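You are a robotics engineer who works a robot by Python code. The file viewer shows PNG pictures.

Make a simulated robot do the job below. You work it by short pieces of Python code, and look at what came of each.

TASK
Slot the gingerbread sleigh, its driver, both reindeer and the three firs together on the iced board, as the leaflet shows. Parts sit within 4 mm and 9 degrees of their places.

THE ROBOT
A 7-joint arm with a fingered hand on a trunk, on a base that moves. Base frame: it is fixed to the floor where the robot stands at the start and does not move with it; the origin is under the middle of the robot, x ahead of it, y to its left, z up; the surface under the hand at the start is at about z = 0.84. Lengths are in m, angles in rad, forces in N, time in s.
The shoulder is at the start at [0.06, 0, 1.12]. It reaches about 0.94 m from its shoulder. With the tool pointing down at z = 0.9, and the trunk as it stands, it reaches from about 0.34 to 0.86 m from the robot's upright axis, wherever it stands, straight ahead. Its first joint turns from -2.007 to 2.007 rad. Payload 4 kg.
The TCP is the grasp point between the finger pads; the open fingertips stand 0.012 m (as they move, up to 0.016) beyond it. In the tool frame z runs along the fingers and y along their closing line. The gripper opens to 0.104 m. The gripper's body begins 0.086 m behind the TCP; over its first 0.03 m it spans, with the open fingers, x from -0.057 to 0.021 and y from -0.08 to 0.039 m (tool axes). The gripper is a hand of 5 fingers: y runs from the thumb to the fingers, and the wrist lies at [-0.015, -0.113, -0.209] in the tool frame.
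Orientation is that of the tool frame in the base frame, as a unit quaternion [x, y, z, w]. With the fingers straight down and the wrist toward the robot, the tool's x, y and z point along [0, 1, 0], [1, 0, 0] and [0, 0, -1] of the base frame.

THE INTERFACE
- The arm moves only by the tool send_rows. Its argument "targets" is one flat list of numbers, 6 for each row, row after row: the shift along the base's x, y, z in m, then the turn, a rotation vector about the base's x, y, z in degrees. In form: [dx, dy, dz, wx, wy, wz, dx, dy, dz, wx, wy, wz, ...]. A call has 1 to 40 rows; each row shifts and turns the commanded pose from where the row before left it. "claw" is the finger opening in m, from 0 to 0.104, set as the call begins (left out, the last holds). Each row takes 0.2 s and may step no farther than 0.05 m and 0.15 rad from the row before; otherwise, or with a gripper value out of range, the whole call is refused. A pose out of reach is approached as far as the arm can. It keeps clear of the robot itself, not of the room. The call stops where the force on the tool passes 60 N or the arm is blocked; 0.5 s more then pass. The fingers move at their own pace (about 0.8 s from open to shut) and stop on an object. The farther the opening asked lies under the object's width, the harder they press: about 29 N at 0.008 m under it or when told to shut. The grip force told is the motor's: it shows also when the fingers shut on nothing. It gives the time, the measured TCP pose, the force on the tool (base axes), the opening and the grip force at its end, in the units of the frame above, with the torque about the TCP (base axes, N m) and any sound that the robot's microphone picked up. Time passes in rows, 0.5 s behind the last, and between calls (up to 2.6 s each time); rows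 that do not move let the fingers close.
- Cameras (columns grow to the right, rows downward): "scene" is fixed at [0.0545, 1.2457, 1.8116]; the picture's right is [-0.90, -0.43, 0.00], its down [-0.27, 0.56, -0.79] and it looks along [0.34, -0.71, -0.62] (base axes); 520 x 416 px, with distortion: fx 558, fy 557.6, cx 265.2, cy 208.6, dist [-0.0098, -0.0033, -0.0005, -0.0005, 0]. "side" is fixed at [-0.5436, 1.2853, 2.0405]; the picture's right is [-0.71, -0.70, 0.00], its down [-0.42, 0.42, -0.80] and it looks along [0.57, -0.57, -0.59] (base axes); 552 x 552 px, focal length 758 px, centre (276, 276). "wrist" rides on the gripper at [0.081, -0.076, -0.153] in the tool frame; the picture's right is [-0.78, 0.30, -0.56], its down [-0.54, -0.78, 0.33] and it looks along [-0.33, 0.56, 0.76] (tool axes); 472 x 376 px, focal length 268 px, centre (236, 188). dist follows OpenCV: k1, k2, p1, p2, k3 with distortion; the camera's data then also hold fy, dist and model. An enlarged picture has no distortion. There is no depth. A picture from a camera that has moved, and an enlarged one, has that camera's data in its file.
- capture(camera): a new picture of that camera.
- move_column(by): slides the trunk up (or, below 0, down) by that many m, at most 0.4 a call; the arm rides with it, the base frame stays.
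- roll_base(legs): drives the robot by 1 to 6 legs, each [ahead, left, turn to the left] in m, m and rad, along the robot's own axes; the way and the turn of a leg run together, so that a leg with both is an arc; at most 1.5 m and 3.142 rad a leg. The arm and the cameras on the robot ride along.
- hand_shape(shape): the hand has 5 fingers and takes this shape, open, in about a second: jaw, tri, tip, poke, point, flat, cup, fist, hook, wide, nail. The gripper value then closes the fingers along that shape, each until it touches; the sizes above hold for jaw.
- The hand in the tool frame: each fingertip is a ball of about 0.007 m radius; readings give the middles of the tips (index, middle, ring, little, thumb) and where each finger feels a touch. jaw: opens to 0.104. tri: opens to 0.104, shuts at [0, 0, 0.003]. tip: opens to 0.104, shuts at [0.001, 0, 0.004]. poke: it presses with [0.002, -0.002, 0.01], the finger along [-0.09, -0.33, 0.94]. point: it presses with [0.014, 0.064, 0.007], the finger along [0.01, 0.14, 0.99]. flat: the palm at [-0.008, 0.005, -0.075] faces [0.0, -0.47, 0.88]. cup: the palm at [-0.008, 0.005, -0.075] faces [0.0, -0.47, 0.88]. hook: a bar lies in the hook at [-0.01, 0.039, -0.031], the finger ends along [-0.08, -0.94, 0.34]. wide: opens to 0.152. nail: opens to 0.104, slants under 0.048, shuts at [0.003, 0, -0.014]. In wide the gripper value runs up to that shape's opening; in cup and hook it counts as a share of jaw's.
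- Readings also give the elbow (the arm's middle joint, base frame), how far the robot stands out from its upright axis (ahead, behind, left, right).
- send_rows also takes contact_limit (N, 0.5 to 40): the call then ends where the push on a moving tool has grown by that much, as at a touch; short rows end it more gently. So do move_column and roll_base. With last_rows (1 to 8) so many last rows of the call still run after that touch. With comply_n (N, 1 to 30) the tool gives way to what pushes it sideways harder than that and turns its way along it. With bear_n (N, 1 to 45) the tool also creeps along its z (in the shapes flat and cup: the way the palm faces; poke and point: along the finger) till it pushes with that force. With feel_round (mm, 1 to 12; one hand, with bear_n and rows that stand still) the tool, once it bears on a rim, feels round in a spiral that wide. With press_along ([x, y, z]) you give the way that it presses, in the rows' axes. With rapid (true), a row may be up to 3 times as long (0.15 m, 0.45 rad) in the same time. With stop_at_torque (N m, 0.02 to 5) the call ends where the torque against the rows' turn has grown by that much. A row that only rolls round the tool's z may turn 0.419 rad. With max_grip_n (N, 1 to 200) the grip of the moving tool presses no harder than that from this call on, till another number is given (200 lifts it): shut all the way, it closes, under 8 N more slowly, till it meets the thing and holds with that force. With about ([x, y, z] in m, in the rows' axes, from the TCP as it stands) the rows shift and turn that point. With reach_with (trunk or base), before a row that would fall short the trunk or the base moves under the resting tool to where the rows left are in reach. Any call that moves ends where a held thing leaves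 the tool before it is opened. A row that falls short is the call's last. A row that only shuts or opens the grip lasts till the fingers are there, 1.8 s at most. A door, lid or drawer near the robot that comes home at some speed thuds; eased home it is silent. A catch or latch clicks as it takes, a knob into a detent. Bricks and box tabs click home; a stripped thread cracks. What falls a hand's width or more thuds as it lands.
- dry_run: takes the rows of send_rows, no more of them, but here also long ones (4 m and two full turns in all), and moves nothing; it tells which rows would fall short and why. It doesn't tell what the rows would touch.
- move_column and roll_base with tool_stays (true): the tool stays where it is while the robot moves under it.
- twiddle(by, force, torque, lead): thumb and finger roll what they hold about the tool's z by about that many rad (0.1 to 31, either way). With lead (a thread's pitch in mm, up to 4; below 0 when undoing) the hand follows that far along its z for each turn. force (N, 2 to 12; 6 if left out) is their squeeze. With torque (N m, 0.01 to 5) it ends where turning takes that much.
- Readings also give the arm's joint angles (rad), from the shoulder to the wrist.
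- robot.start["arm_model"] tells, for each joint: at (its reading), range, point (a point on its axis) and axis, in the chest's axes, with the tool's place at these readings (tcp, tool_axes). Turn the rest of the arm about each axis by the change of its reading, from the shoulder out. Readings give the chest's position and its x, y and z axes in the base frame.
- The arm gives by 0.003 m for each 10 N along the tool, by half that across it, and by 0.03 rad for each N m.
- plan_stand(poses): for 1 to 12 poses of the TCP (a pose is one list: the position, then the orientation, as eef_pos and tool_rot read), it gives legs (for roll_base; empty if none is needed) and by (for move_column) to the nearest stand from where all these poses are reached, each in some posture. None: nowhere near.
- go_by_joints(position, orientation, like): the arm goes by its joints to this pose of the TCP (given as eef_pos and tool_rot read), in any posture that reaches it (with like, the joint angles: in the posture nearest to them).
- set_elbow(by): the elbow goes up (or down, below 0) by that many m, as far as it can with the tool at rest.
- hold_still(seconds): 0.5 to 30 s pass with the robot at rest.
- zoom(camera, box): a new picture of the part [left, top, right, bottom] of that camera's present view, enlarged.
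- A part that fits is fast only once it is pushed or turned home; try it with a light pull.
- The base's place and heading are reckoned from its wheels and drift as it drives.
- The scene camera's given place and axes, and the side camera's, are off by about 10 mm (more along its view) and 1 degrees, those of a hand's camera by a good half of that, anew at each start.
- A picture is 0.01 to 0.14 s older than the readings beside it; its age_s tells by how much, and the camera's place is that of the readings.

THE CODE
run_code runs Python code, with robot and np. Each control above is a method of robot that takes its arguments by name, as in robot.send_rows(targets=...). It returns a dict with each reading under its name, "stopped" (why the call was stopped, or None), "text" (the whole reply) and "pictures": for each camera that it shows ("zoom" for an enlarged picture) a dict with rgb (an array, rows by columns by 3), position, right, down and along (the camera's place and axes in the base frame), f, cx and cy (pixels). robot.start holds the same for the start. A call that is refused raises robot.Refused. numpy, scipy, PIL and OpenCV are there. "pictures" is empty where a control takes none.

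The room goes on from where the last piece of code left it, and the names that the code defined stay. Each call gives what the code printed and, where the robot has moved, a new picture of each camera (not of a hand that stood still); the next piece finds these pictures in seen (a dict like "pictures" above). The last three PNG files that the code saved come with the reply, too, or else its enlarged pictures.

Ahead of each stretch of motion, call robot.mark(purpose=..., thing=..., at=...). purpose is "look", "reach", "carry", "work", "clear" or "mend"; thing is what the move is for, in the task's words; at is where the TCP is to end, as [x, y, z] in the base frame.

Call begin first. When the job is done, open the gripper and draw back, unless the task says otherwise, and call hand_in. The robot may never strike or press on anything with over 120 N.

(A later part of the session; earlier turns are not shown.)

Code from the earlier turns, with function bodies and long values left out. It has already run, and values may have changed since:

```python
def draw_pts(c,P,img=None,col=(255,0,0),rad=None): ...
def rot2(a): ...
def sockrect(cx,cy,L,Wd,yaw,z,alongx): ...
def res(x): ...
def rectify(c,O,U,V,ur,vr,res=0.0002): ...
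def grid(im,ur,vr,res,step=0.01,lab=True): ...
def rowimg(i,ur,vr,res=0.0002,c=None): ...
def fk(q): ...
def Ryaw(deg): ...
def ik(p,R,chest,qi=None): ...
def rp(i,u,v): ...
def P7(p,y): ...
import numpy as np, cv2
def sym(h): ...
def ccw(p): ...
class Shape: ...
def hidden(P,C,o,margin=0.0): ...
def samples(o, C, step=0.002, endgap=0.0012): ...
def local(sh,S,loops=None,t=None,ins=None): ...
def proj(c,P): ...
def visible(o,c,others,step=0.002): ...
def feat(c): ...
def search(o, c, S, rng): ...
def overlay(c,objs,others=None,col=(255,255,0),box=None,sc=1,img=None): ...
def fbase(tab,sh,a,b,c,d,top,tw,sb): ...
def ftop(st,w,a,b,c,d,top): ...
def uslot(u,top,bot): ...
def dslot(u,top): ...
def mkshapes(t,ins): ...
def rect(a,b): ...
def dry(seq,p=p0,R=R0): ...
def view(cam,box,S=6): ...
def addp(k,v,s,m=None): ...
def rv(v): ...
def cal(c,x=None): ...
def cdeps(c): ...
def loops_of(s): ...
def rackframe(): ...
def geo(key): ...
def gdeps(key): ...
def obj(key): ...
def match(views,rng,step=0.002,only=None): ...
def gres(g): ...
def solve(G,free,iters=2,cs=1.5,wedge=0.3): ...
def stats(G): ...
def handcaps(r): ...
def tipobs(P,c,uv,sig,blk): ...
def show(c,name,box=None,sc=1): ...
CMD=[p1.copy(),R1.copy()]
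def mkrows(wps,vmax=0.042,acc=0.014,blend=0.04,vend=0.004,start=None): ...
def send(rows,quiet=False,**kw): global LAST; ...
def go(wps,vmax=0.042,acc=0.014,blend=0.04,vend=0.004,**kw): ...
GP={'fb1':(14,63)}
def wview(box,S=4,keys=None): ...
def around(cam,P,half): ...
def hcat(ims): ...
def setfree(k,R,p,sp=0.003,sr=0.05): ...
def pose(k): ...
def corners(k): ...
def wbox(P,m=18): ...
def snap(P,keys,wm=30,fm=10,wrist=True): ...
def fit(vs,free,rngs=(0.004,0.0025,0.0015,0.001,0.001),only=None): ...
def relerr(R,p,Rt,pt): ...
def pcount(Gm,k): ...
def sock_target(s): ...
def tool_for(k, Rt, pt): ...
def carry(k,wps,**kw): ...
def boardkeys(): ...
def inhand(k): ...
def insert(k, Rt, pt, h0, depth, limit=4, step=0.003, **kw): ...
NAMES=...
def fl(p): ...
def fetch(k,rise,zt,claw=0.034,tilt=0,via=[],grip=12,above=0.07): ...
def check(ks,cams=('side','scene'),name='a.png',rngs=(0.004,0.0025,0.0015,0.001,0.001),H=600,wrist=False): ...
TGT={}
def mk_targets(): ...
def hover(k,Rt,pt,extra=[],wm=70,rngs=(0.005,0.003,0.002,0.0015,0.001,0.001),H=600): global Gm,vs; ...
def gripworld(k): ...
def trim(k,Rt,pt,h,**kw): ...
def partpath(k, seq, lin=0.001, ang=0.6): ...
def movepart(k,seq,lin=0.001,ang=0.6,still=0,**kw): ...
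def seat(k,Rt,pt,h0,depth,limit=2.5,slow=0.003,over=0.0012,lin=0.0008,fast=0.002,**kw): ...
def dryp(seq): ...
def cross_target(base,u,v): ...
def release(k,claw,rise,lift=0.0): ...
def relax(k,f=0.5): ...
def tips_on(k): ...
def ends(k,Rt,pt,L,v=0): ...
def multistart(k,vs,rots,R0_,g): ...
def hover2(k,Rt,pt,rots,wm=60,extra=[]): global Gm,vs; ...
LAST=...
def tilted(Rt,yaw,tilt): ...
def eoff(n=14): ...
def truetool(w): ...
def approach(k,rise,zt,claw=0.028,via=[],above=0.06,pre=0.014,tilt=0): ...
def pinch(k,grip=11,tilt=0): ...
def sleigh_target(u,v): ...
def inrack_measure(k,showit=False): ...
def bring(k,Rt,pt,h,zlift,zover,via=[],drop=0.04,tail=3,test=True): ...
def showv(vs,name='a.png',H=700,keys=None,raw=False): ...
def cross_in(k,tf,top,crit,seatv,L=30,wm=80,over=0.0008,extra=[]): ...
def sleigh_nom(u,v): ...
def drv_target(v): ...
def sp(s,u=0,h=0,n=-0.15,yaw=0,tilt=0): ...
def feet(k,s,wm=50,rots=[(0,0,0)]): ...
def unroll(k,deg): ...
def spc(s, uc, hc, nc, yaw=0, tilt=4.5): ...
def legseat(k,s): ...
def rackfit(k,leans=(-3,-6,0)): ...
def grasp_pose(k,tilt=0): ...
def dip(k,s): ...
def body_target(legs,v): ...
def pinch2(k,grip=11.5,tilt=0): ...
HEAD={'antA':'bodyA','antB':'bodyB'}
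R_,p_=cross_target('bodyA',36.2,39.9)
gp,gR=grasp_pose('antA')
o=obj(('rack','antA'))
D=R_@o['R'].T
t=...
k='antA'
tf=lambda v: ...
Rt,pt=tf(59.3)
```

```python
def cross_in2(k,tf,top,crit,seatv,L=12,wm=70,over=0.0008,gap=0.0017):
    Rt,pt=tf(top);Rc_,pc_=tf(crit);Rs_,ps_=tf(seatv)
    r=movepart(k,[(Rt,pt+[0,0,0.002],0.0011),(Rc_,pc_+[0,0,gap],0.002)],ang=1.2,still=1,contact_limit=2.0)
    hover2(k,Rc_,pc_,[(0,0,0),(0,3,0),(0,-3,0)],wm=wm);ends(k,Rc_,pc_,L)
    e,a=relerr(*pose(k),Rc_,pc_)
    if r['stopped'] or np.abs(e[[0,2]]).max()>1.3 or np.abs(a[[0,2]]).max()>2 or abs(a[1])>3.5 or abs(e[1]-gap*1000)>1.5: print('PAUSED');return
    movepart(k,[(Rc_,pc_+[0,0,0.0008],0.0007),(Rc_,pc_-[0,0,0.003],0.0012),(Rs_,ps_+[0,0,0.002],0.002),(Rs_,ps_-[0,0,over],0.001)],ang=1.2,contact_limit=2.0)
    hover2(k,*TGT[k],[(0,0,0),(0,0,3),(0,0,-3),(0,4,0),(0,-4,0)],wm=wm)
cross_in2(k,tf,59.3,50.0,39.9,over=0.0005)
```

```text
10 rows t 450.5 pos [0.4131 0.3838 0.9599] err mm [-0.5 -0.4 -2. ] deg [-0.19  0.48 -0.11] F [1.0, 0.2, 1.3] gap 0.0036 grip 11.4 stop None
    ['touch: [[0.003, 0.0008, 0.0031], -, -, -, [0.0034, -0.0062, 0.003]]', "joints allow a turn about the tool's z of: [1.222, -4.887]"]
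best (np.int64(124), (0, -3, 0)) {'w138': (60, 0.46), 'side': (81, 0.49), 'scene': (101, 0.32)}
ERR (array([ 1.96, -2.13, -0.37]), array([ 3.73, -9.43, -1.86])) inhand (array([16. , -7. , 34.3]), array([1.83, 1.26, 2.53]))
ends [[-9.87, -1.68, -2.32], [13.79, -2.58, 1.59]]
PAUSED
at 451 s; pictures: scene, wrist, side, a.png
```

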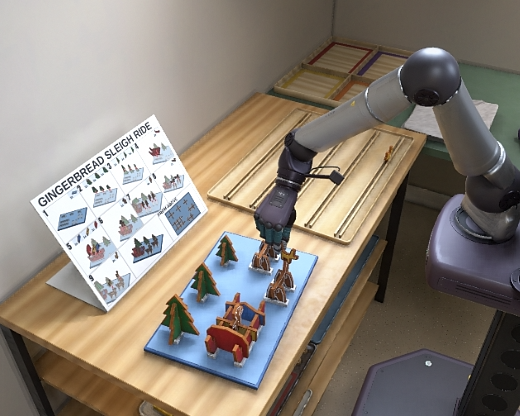

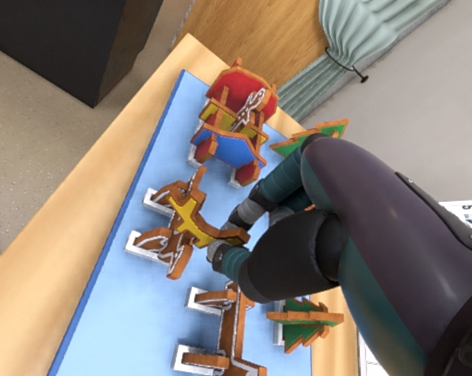

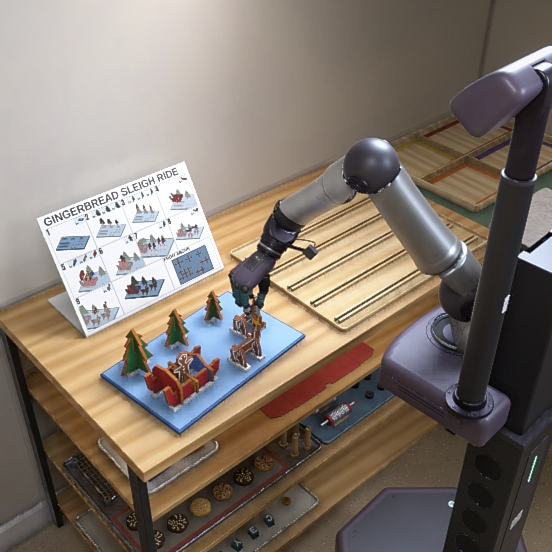

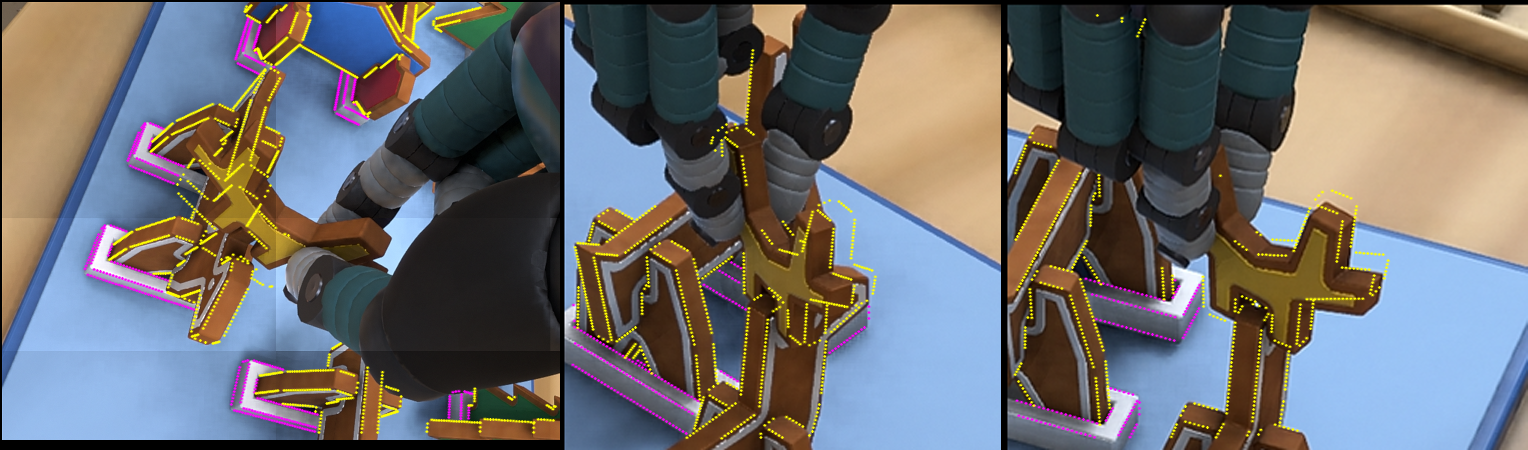

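```python
Rc_,pc_=tf(50.0)
setfree(k,Rc_,pc_+[0,0,0.0017])
hover2(k,Rc_,pc_,[(0,-12,0),(0,-18,0),(0,-24,0),(0,-18,-6),(0,-18,6),(-6,-18,0),(6,-18,0),(0,-12,-6)],wm=70);ends(k,Rc_,pc_,12);tips_on(k);print(LAST['text'])
```

```text
best (np.int64(499), (0, -18, 6)) {'w139': (165, 0.11), 'side': (215, 0.19), 'scene': (200, 0.15)}
ERR (array([-0.51,  2.85, -5.02]), array([  1.03, -17.84,  -0.62])) inhand (array([19.1, -2.2, 29.8]), array([ 4.39, -0.53, 10.88]))
ends [[-11.93, 3.02, -8.69], [10.91, 2.69, -1.34]]
tips in part frame [[15.6 23.9 -7.5]
 [15.1 25.3  8.7]] [0.0019, 0.0047, 0.0043] [0.0054, -0.011, 0.0018] ['touch: [[0.003, 0.0008, 0.0031], -, -, -, [0.0034, -0.0062, 0.003]]']
touch [[15.2 24.8 -3.4]
 [16.2 24.4  3.5]]
clock: 450.5
eef_pos: [0.4131, 0.3838, 0.9599]
tool_rot: [0.046, 0.998, 0.046, -0.008]
ft_force: [1.0, 0.2, 1.3]
ft_torque: [0.0, -0.01, 0.05]
finger_gap: 0.0036
grip_force: 11.4
shape: tip
fingertips: [[0.0019, 0.0047, 0.0043], [-0.0089, -0.0017, -0.0591], [-0.0266, -0.0043, -0.0654], [-0.0366, -0.005, -0.0711], [0.0054, -0.011, 0.0018]]
touch: [[0.003, 0.0008, 0.0031], -, -, -, [0.0034, -0.0062, 0.003]]
joint angles: [-0.733, 0.656, -0.686, 1.859, -1.77, -1.14, 0.951]
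elbow: [0.1694, 0.3123, 1.3958]
joints allow a turn about the tool's z of: [1.222, -4.887]
trunk travel left (down, up): [-0.699, 0.291]
robot x, y, heading: [-0.0496, 0.1674, 0.0]
stands out: [0.529, 0.276, 0.276, 0.276]
chest position: [-0.0496, 0.1702, 1.1181]
chest axes: [[1.0, -0.0008, -0.0013], [0.0008, 1.0, -0.0013], [0.0013, 0.0013, 1.0]]
at 451 s; pictures: a.png
```

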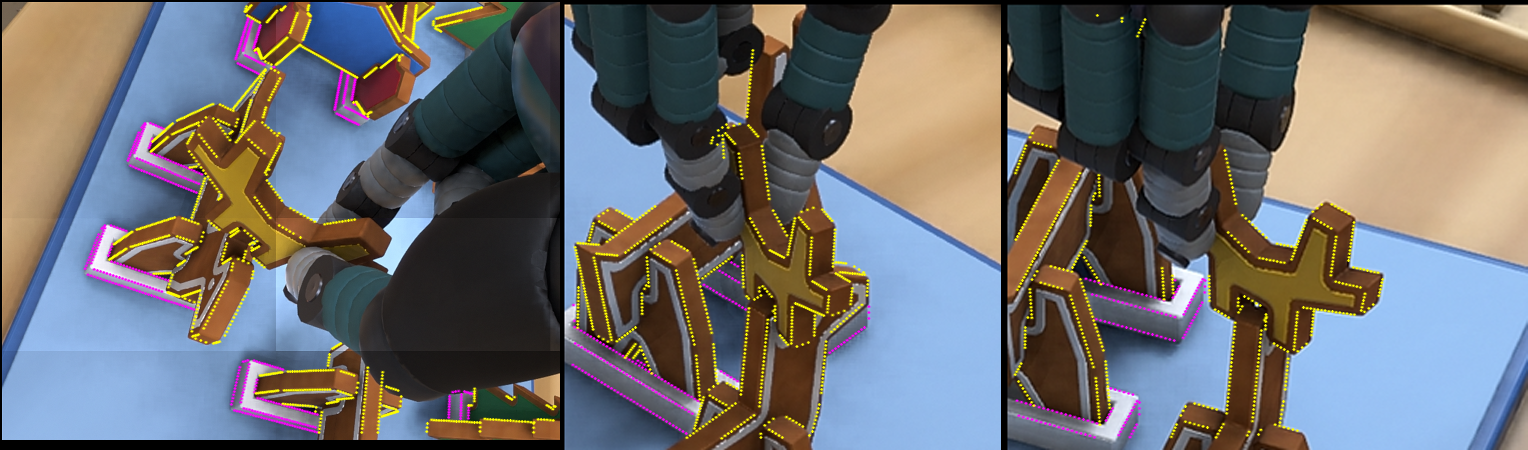

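```python
robot.mark(purpose='mend',thing='reindeer antlers',at=fl(CMD[0]-[0,0,0.013]))
r=robot.hold_still(seconds=3);LAST=r
print(r['text'].split('fingertips')[1][:240],r['ft_force'])
hover2(k,Rc_,pc_,[(0,0,0),(0,6,0),(0,12,0),(0,18,0),(0,-5,0)],wm=70);ends(k,Rc_,pc_,12)
```

```text
: [[0.0032, 0.005, 0.0039], [-0.0089, -0.0017, -0.0591], [-0.0266, -0.0043, -0.0654], [-0.0366, -0.005, -0.0711], [0.0018, -0.0115, 0.0029]]
touch: [[0.0035, 0.0007, 0.0047], -, -, -, [0.0031, -0.0062, 0.0031]]
joint angles: [-0.733, 0.656, [0.4, 0.0, 0.4]
best (np.int64(499), (0, 6, 0)) {'w140': (172, 0.14), 'side': (212, 0.19), 'scene': (207, 0.18)}
ERR (array([ 0.41,  1.05, -2.13]), array([ 1.32, -6.43,  1.36])) inhand (array([17.8, -5.1, 31.3]), array([ 4.06, -1.94, -0.61]))
ends [[-11.51, 0.79, -3.48], [12.33, 1.32, -0.78]]
at 454 s; pictures: scene, wrist, side, a.png
```

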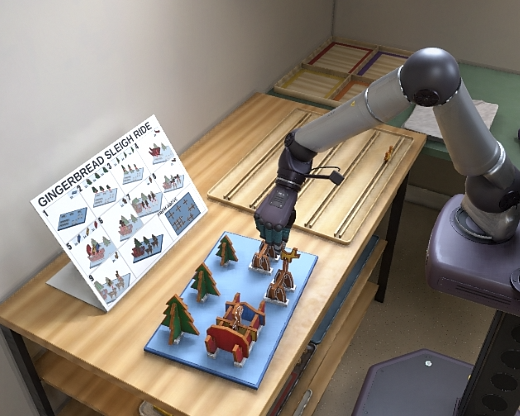

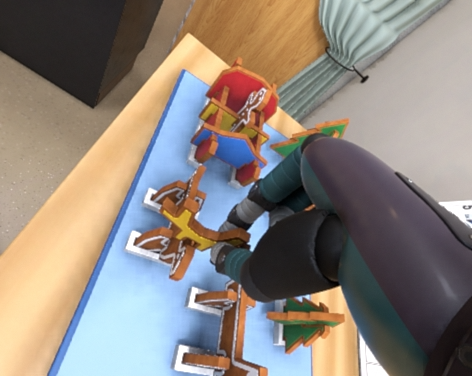

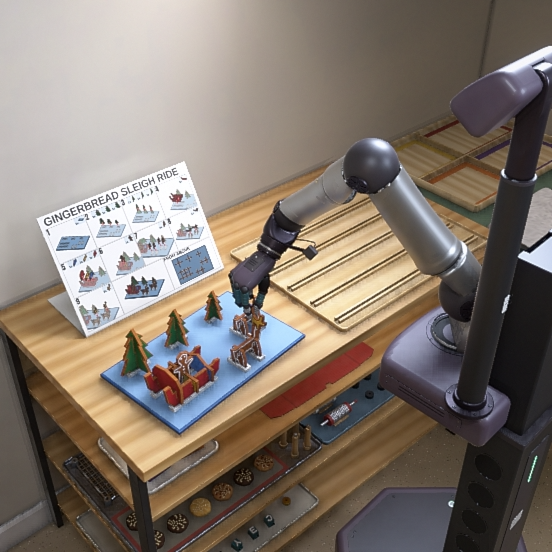

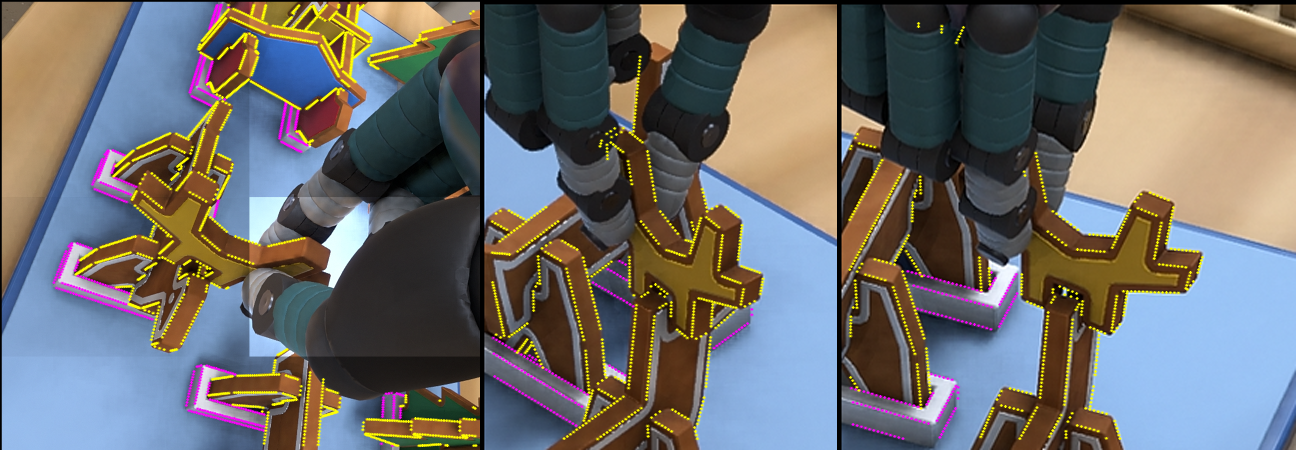

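```python
r=movepart(k,[(tilted(Rc_,-1.5,0),pc_+[0,0,0.0011]-Rc_[:,2]*0.0003,0.0007)],ang=1.4,still=1,contact_limit=2.0)
hover2(k,Rc_,pc_,[(0,0,0),(0,5,0),(0,-5,0),(0,-12,0)],wm=70);ends(k,Rc_,pc_,12)
def antseat(k):
    Rs_,ps_=TGT[k]
    robot.mark(purpose='carry',thing=NAMES[k],at=fl(CMD[0]-[0,0,0.011]))
    r=movepart(k,[(Rc_,pc_+[0,0,-0.0003],0.0008),(Rc_,pc_-[0,0,0.004],0.0013),(Rs_,ps_+[0,0,0.002],0.002),(Rs_,ps_-[0,0,0.0004],0.001)],ang=1.3,contact_limit=2.0)
    hover2(k,*TGT[k],[(0,0,0),(0,0,3),(0,0,-3),(0,6,0),(0,-6,0),(0,-14,0)],wm=70)
e,a=relerr(*pose(k),Rc_,pc_)
if np.abs(e[[0,2]]).max()<1.2 and np.abs(a[[0,2]]).max()<2 and abs(a[1])<3.5: antseat(k)
```

```text
5 rows t 454.8 pos [0.4158 0.3845 0.9601] err mm [ 1.9 -0.2 -1.4] deg [-0.27  0.35 -0.28] F [0.6, -0.1, 0.0] gap 0.0028 grip 11.7 stop None
    ['touch: [[0.0019, 0.0015, 0.0037], -, -, -, [0.0022, -0.006, 0.0027]]', "joints allow a turn about the tool's z of: [1.222, -4.887]"]
best (np.int64(517), (0, 0, 0)) {'w141': (193, 0.14), 'side': (217, 0.18), 'scene': (193, 0.17)}
ERR (array([1.88, 1.59, 1.82]), array([-1.06,  6.37,  1.11])) inhand (array([15.8, -7.1, 30.6]), array([ 5.23, -2.78, -8.5 ]))
ends [[-10.04, 1.37, 3.15], [13.81, 1.81, 0.49]]
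at 455 s; pictures: scene, wrist, side, a.png
```

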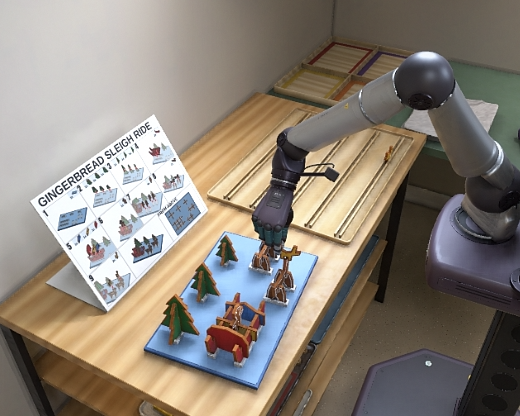

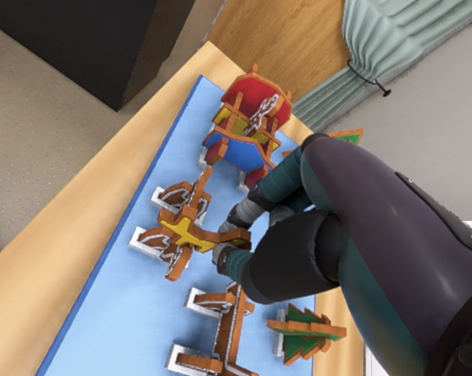

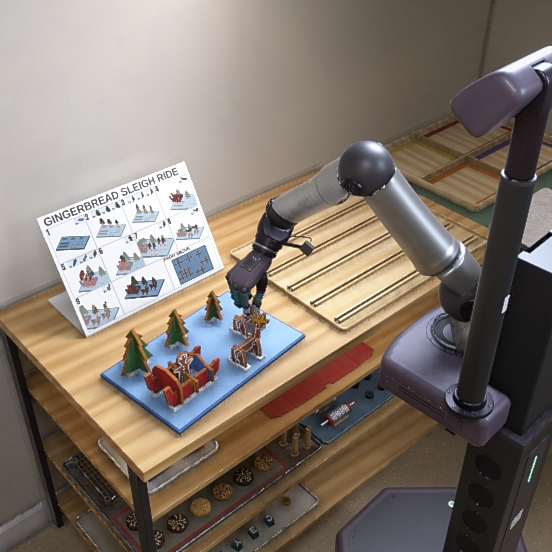

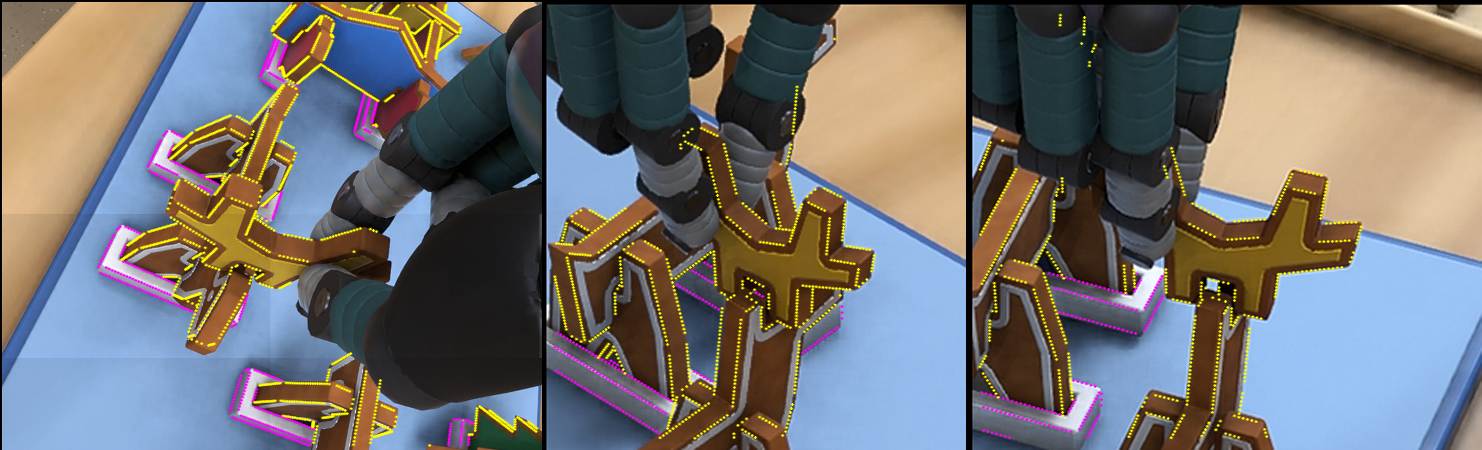

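```python
def gpose(k,Rt,pt,yaw=0,h=0,u=0,n=0):
    gl=np.array([*GP[k],0])/1000;Rn=tilted(Rt,yaw,0);return Rn,pt+Rt@(gl+np.array([u,h,n])/1000)-Rn@gl
r=movepart(k,[(*gpose(k,Rc_,pc_,2.2,1.0,0.3),0.0009),(*gpose(k,Rc_,pc_,1.5,-3.0,0.1),0.001)],ang=1.6,still=1,contact_limit=2.0)
hover2(k,Rc_,pc_,[(0,0,0),(0,6,0),(0,-6,0),(0,-14,0),(0,0,-8)],wm=70);ends(k,Rc_,pc_,12)
```

```text
9 rows t 457.1 pos [0.4134 0.3853 0.9542] err mm [ 0.4  1.3 -2.4] deg [-0.07  0.52 -0.2 ] F [0.8, -0.2, -0.4] gap 0.0032 grip 11.2 stop None
    ['touch: [[0.0012, 0.0009, 0.0038], -, -, -, [0.0023, -0.0057, 0.003]]', "joints allow a turn about the tool's z of: [1.222, -4.887]"]
best (np.int64(482), (0, 0, 0)) {'w142': (165, 0.14), 'side': (195, 0.18), 'scene': (194, 0.17)}
ERR (array([-0.13, -3.04,  0.38]), array([-0.16,  1.07, -0.4 ])) inhand (array([16.1, -7.1, 30.6]), array([ 5.4 , -2.41, -8.04]))
ends [[-12.12, -2.96, 0.61], [11.87, -3.13, 0.16]]
at 457 s; pictures: scene, wrist, side, a.png
```

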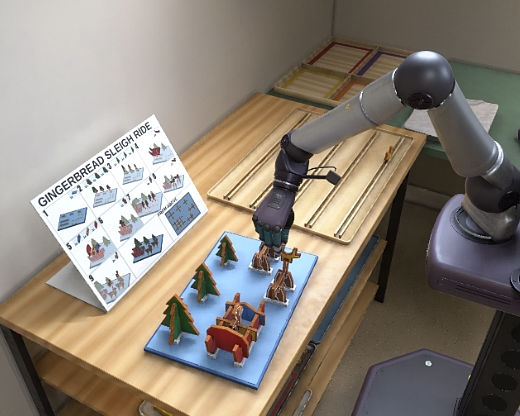

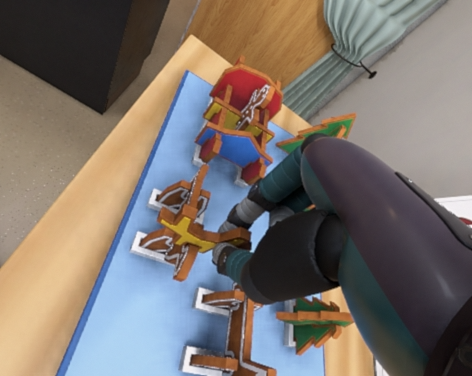

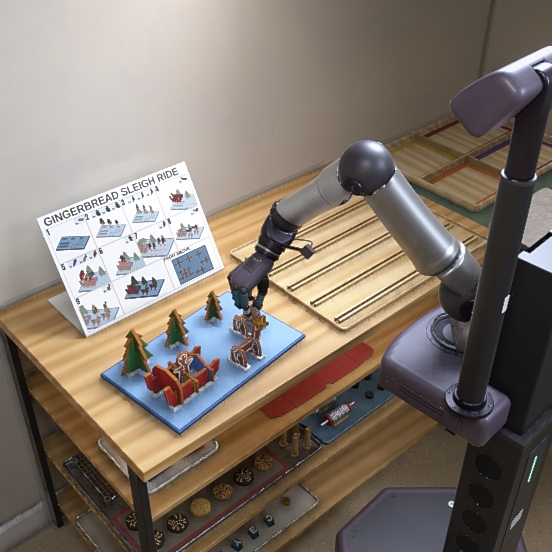

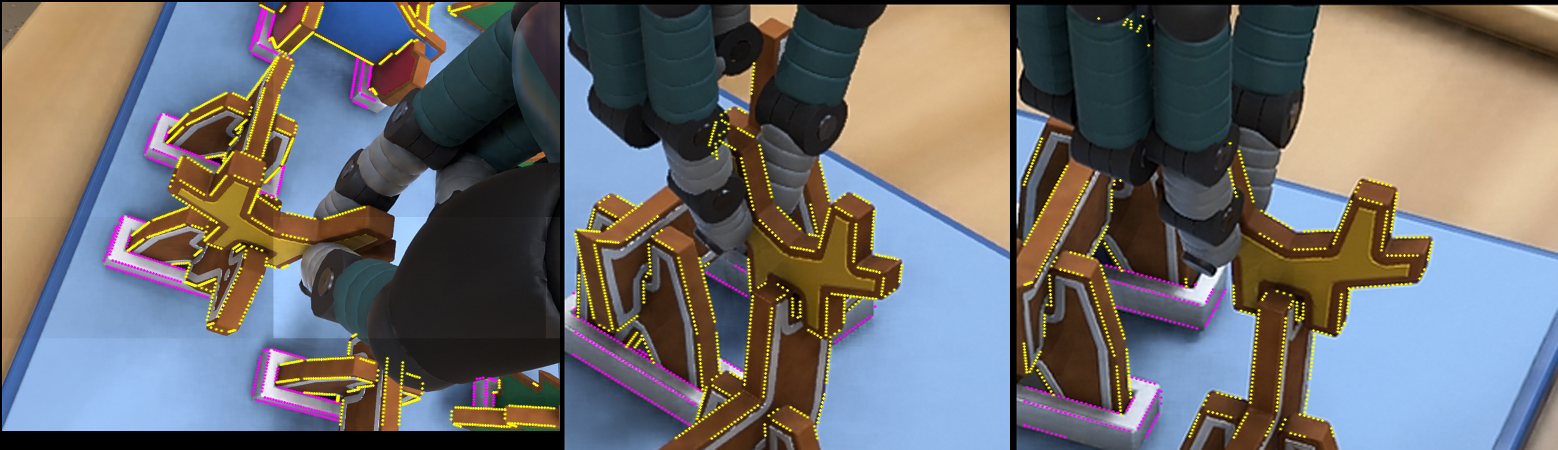

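```python
Rs_,ps_=TGT[k]
robot.mark(purpose='carry',thing=NAMES[k],at=fl(CMD[0]-[0,0,0.007]))
r=movepart(k,[(*gpose(k,Rs_,ps_,0.8,2.0),0.0017),(*gpose(k,Rs_,ps_,0.8,-0.2),0.0008)],ang=1.3,contact_limit=2.0)
hover2(k,*TGT[k],[(0,0,0),(0,0,-3),(0,6,0),(0,-6,0),(0,-14,0)],wm=70)
```

```text
6 rows t 458.6 pos [0.4145 0.3841 0.9489] err mm [ 1.5  0.1 -0.6] deg [-0.15  0.57  0.05] F [0.2, 0.1, 0.5] gap 0.0028 grip 11.5 stop None
    ['touch: [[0.0031, 0.0008, 0.004], -, -, -, [0.0016, -0.0063, 0.0035]]', "joints allow a turn about the tool's z of: [1.222, -4.887]"]
best (np.int64(478), (0, 0, 0)) {'w143': (170, 0.12), 'side': (188, 0.2), 'scene': (195, 0.17)}
ERR (array([-1.37,  0.32, -0.65]), array([ 0.08, -4.05, -1.2 ])) inhand (array([17.6, -6.4, 30.2]), array([ 5.28, -1.44, -3.14]))
at 459 s; pictures: scene, wrist, side, a.png
```

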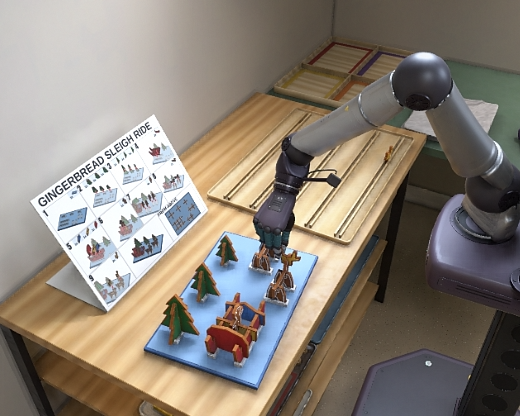

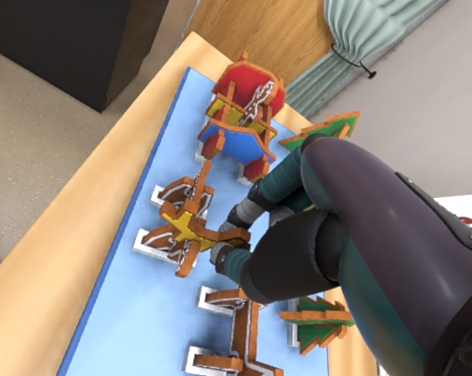

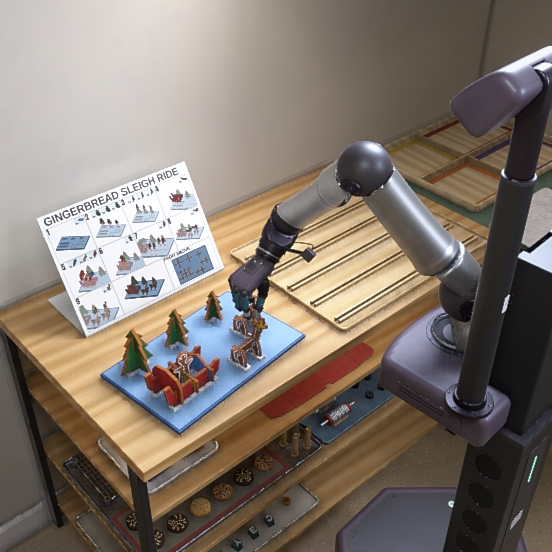

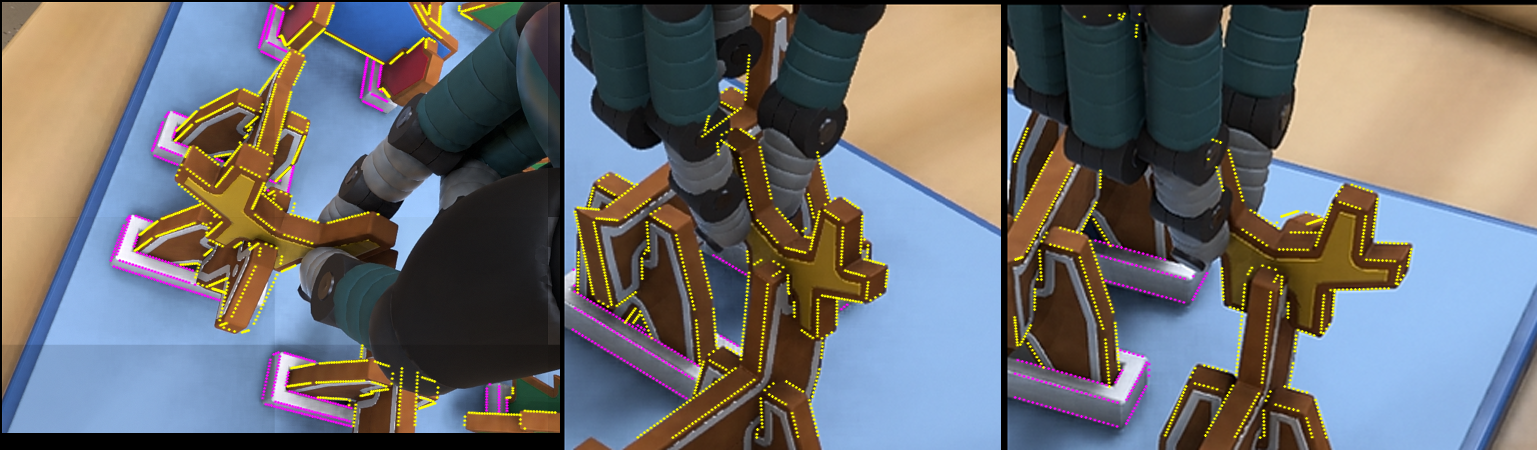

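```python
Rn_=sock_target('L2')[0];TGT[k]=(Rn_,TGT[k][1]);Rs_,ps_=TGT[k]
r=movepart(k,[(*gpose(k,Rs_,ps_,-0.8,0.35,-0.1,-0.1),0.0007)],ang=1.5,still=1)
hover(k,*TGT[k],extra=['bodyA'],wm=70)
```

```text
5 rows t 460.0 pos [0.4149 0.3858 0.9483] err mm [ 1.5  0.5 -1.6] deg [ 0.02  0.29 -0.19] F [-0.9, -0.4, 0.4] gap 0.0025 grip 11.3 stop None
    ['touch: [[0.0036, 0.0005, 0.0036], -, -, -, [0.0019, -0.0057, 0.0038]]', "joints allow a turn about the tool's z of: [1.396, -4.887]"]
antA {'w144': (171, 0.14), 'side': (186, 0.2), 'scene': (193, 0.17)} ERR (array([-0.35,  0.1 , -0.72]), array([ 0.16, -1.23, -0.92])) sd [0.06 0.08 0.07 0.15 0.1  0.12] view [ 0.7  0.1 -0.4  0.2  0.4  0.6] inhand (array([17.8, -6. , 30.5]), array([ 5.15, -0.53, -2.67]))
    bodyA {'w144': (100, 0.08), 'side': (207, 0.15), 'scene': (107, 0.11)} (array([ 0.03, -0.  , -0.45]), array([ 0.4 , -0.71, -0.29]))
at 460 s; pictures: scene, wrist, side, a.png
```

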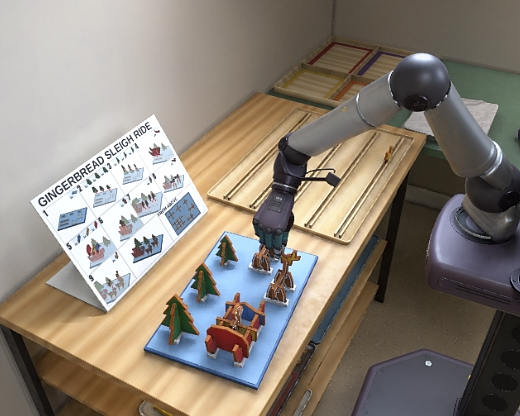

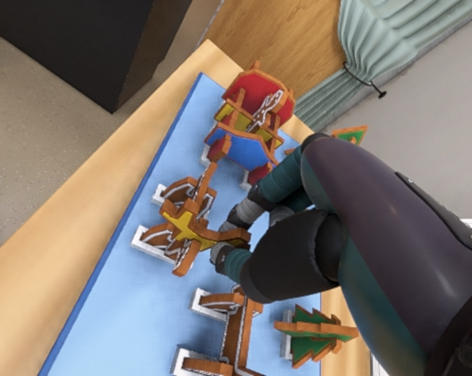

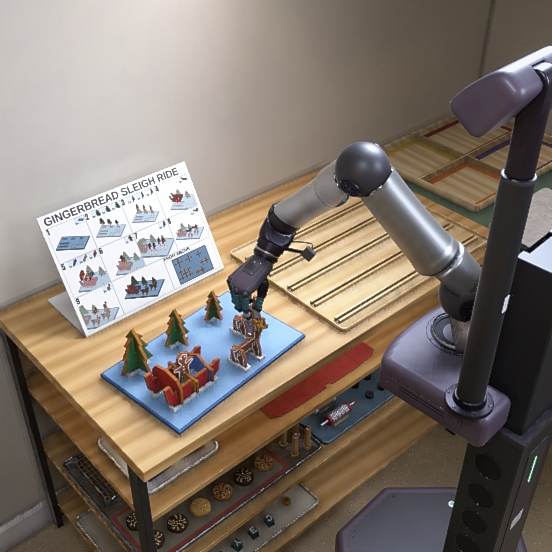

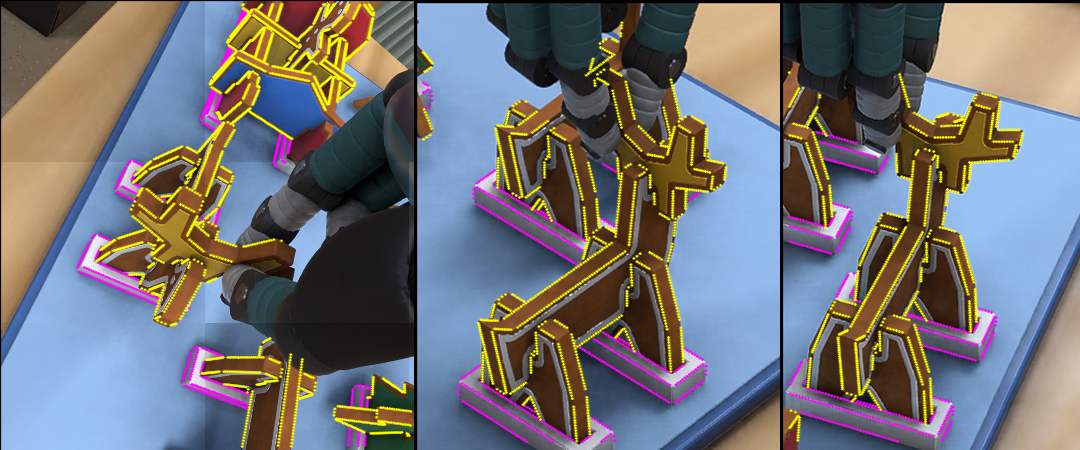

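```python
release('antA',0.022,0.045)
approach('antB',0.042,1.0,claw=0.026)
check(['bodyA','antA'])
```

```text
1 rows t 461.5 pos [0.4151 0.3856 0.9483] err mm [ 1.7  0.3 -1.6] deg [ 0.02  0.29 -0.19] F [1.2, -1.2, -0.5] gap 0.0234 grip 0.0 stop None
    ['mean force: [-0.04, 0.31, 0.09]', "joints allow a turn about the tool's z of: [1.396, -4.887]"]
23 rows t 467.2 pos [ 0.3128 -0.2643  0.8881] err mm [-0.1 -0.9 -1.1] deg [ 0.1   0.21 -0.11] F [0.6, 0.7, 0.3] gap 0.026 grip 0.1 stop None
    ["joints allow a turn about the tool's z of: [1.222, -5.061]"]
bodyA {'side': (208, 0.15), 'scene': (108, 0.11)} (array([-0.03, -0.07, -0.47]), array([ 0.25, -0.64, -0.29]))
antA {'side': (255, 0.18), 'scene': (300, 0.17)} (array([ 0.17, -0.15, -0.68]), array([ 0.04, -3.45, -0.16]))
at 467 s; pictures: scene, wrist, side, a.png
```

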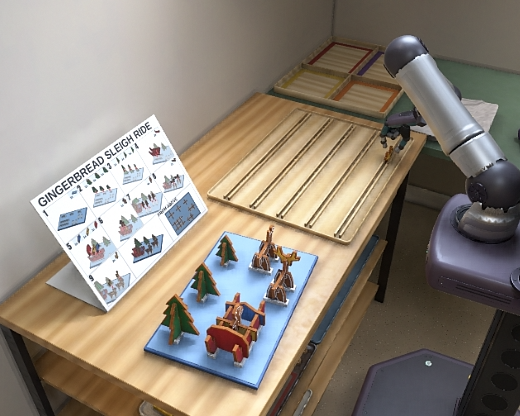

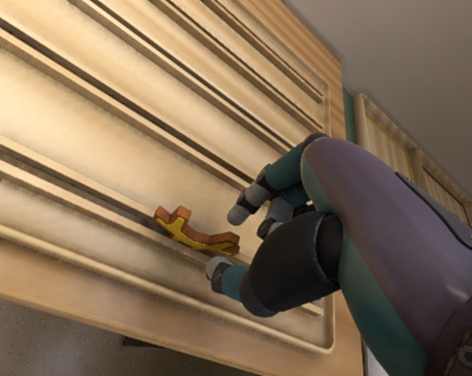

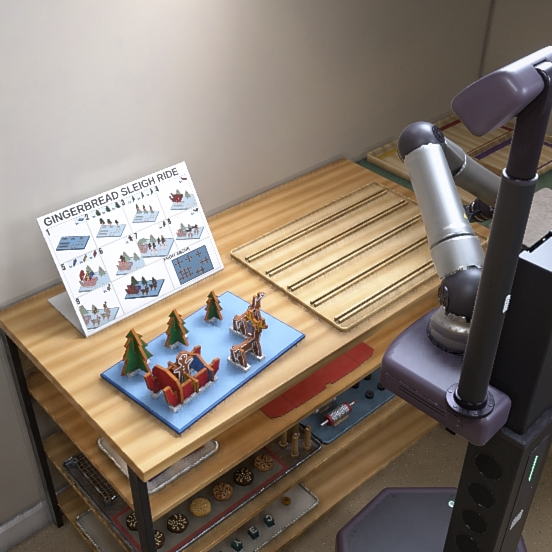

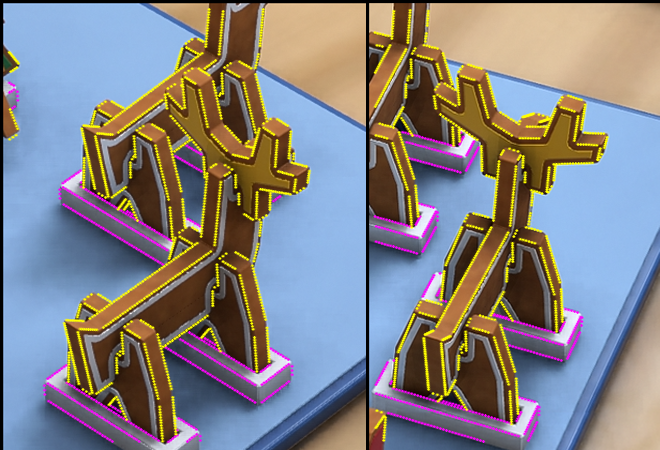

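```python
check(['bodyB'],name='c.png')
k='antB'
pinch2(k,11.5,0)
rackfit(k);tips_on(k)
e,a=relerr(*pose(k),obj(('rack',k))['R'],obj(('rack',k))['p'])
assert abs(a[2])<4 and abs(a[1])<4 and LAST['grip_force']>9 and '-, -, -' in LAST['text']
relax(k,0.5)
Rn_=sock_target('L4')[0]
tf=lambda v:(Rn_,cross_target('bodyB',36.2,v)[1])
TGT[k]=tf(39.9)
Rt,pt=tf(59.3)
bring(k,Rt,pt,0.004,0.10,0.03,drop=0.018)
hover2(k,Rt,pt,[(0,0,0),(0,6,0),(0,-6,0),(0,-14,0),(0,0,3)],wm=70);ends(k,Rt,pt,12)
```

```text
bodyB {'side': (227, 0.1), 'scene': (202, 0.09)} (array([-0.52,  0.54, -0.32]), array([ 0.15,  1.13, -0.19]))
to go [  1.4   0.5 -14.1] by reading [  0.5   1.1 -14.3] {'w145': (289, 0.1)}
4 rows t 468.6 pos [ 0.3135 -0.2626  0.875 ] err mm [-0.8  0.3 -0.1] deg [ 0.1   0.21 -0.11] F [-0.1, 0.3, -0.3] gap 0.026 grip 0.1 stop None
    ["joints allow a turn about the tool's z of: [4.189, -5.061]"]
1 rows t 470.4 pos [ 0.314  -0.2626  0.8749] err mm [-0.3  0.3 -0.2] deg [ 0.1   0.21 -0.11] F [1.3, -0.4, 0.0] gap 0.0003 grip 11.6 stop None
    ['mean force: [0.34, -0.11, 0.11]', 'touch: [[0.0049, 0.0007, 0.0037], -, -, -, [0.0025, -0.0061, 0.0025]]', "joints allow a turn about the tool's z of: [4.189, -5.061]"]
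263 -3 {'w146': (157, 0.08), 'scene': (138, 0.15)} (array([-2.88,  1.14,  0.18]), array([ 2.79,  1.03, -0.73])) (array([19.8, -4.6, 29.7]), array([ 2.22,  0.88, -5.31]))
tips in part frame [[15.2 24.8 -7.3]
 [17.1 25.9  9.3]] [0.0048, 0.0054, 0.0052] [0.0013, -0.0109, 0.0036] ['touch: [[0.0049, 0.0007, 0.0037], -, -, -, [0.0025, -0.0061, 0.0025]]']
touch [[14.6 26.2 -2.6]
 [16.3 27.2  4.5]]
24 rows t 476.3 pos [0.4898 0.3095 0.9729] err mm [-0.2  0.6 -0.9] deg [-0.2   0.13 -0.16] F [-0.8, 0.9, -0.7] gap 0.0 grip 11.1 stop None
    ['touch: [[0.0036, 0.002, 0.0039], -, -, -, [0.0037, -0.0057, 0.0024]]', "joints allow a turn about the tool's z of: [1.92, -4.712]"]
best (np.int64(545), (0, 0, 0)) {'w147': (198, 0.14), 'side': (210, 0.17), 'scene': (217, 0.16)}
ERR (array([-0.64,  4.28,  0.52]), array([-1.55, -1.98,  0.06])) inhand (array([19.8, -5.3, 30.4]), array([ 5.18,  0.61, -2.82]))
ends [[-12.63, 4.27, 0.1], [11.35, 4.3, 0.93]]
at 476 s; pictures: scene, wrist, side, c.png, b.png, a.png
```

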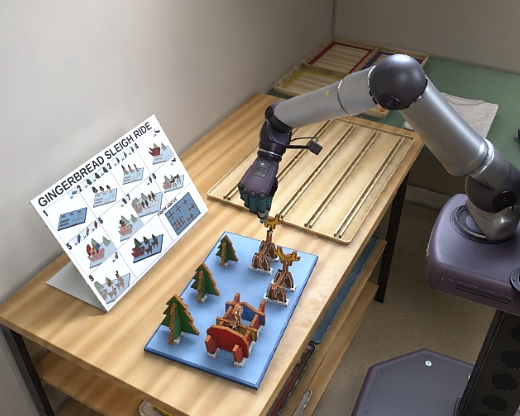

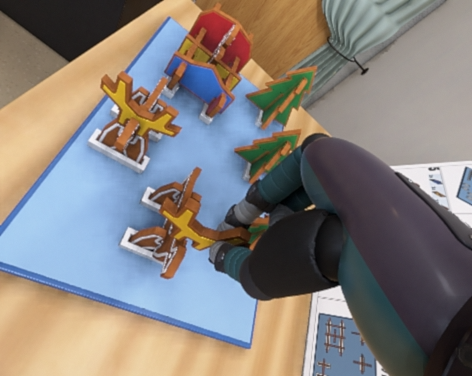

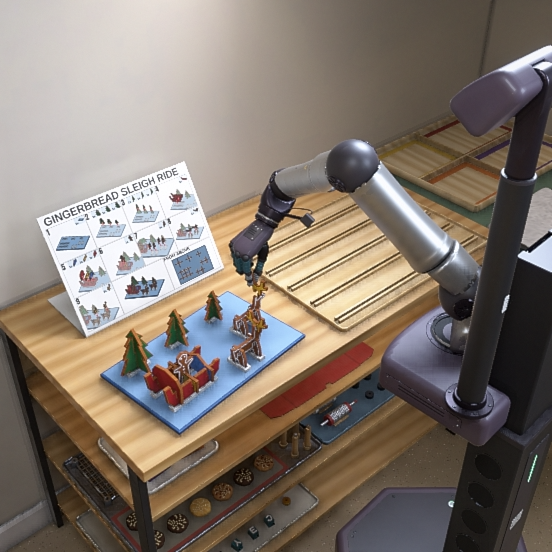

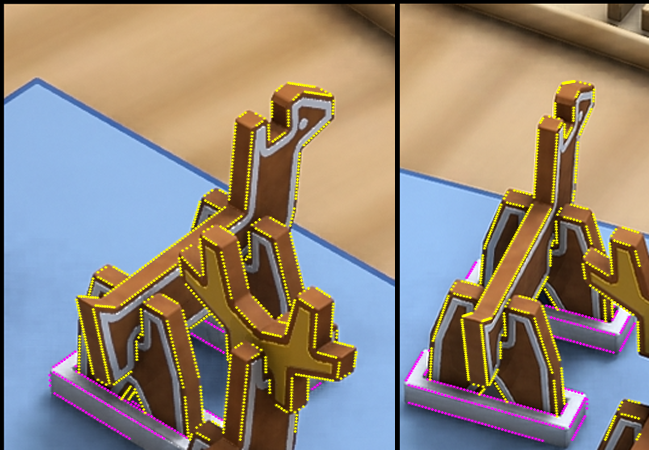

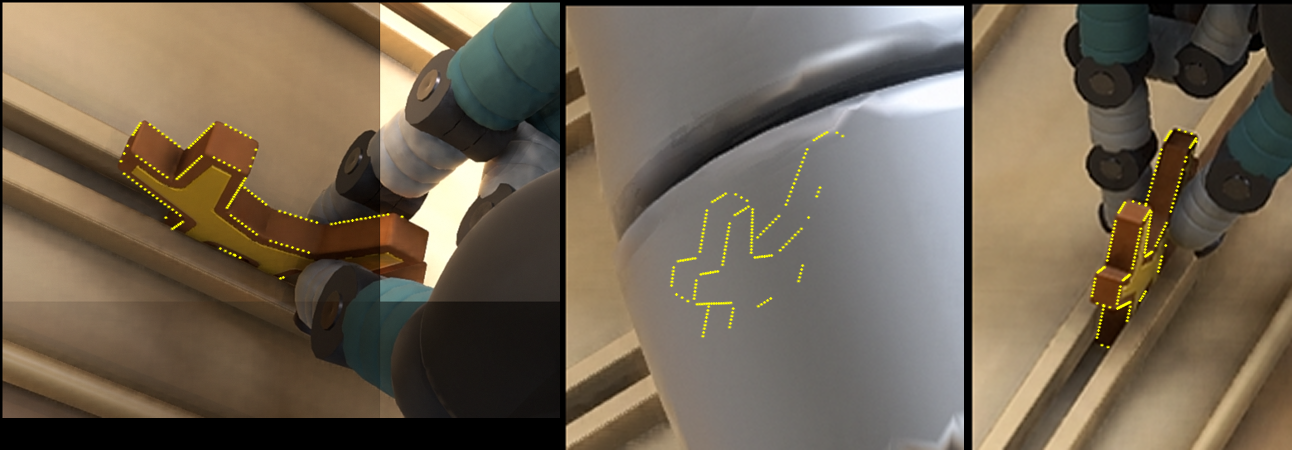

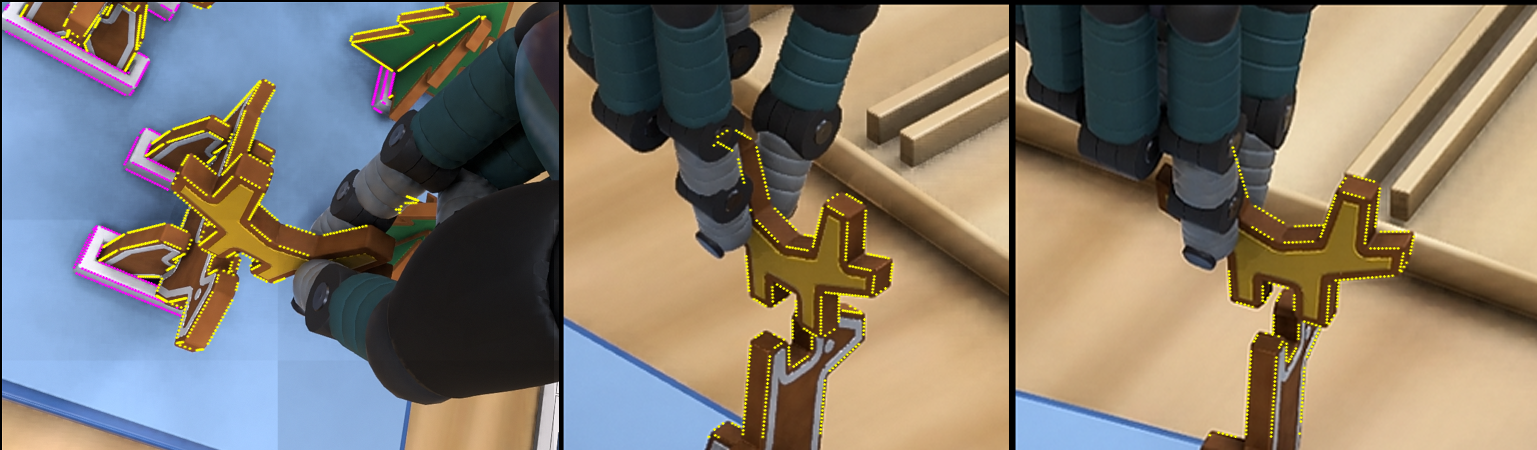

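```python
Rc_,pc_=tf(50.0)
r=movepart(k,[(*gpose(k,Rt,pt,-1.0,2.0),0.0012),(*gpose(k,Rc_,pc_,-1.0,1.5),0.002)],ang=1.2,still=1,contact_limit=2.0)
hover2(k,Rc_,pc_,[(0,0,0),(0,6,0),(0,-6,0),(0,-14,0),(0,0,-8)],wm=70);ends(k,Rc_,pc_,12)
e,a=relerr(*pose(k),Rc_,pc_)
if not r['stopped'] and np.abs(e[[0,2]]).max()<1.5 and np.abs(a[[0,2]]).max()<2.2 and abs(a[1])<4.5:
    Rs_,ps_=TGT[k];y0=float(a[1])*0.3
    r=movepart(k,[(*gpose(k,Rc_,pc_,y0,0.6),0.0008),(*gpose(k,Rc_,pc_,y0,-3.0),0.0012),(*gpose(k,Rs_,ps_,y0,2.0),0.0018),(*gpose(k,Rs_,ps_,y0,0.0),0.001)],ang=1.5,contact_limit=2.0)
    hover2(k,*TGT[k],[(0,0,0),(0,0,-3),(0,6,0),(0,-6,0),(0,-14,0),(0,0,-10)],wm=70)
```

```text
9 rows t 478.3 pos [0.4916 0.3092 0.9598] err mm [ 0.9 -0.1 -1.9] deg [-0.03  0.29 -0.08] F [-0.2, -0.2, -1.1] gap 0.0 grip 11.5 stop None
    ['touch: [[0.0029, 0.0011, 0.0049], -, -, -, [0.0026, -0.0061, 0.003]]', "joints allow a turn about the tool's z of: [1.571, -4.538]"]
best (np.int64(517), (0, -6, 0)) {'w148': (186, 0.14), 'side': (193, 0.16), 'scene': (212, 0.16)}
ERR (array([ 1.93,  1.22, -1.98]), array([ 3.01, -7.16,  0.74])) inhand (array([18. , -3.5, 30.9]), array([ 2.17, -0.3 ,  3.31]))
ends [[-9.98, 1.11, -3.48], [13.83, 1.34, -0.49]]
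at 479 s; pictures: scene, wrist, side, a.png
```

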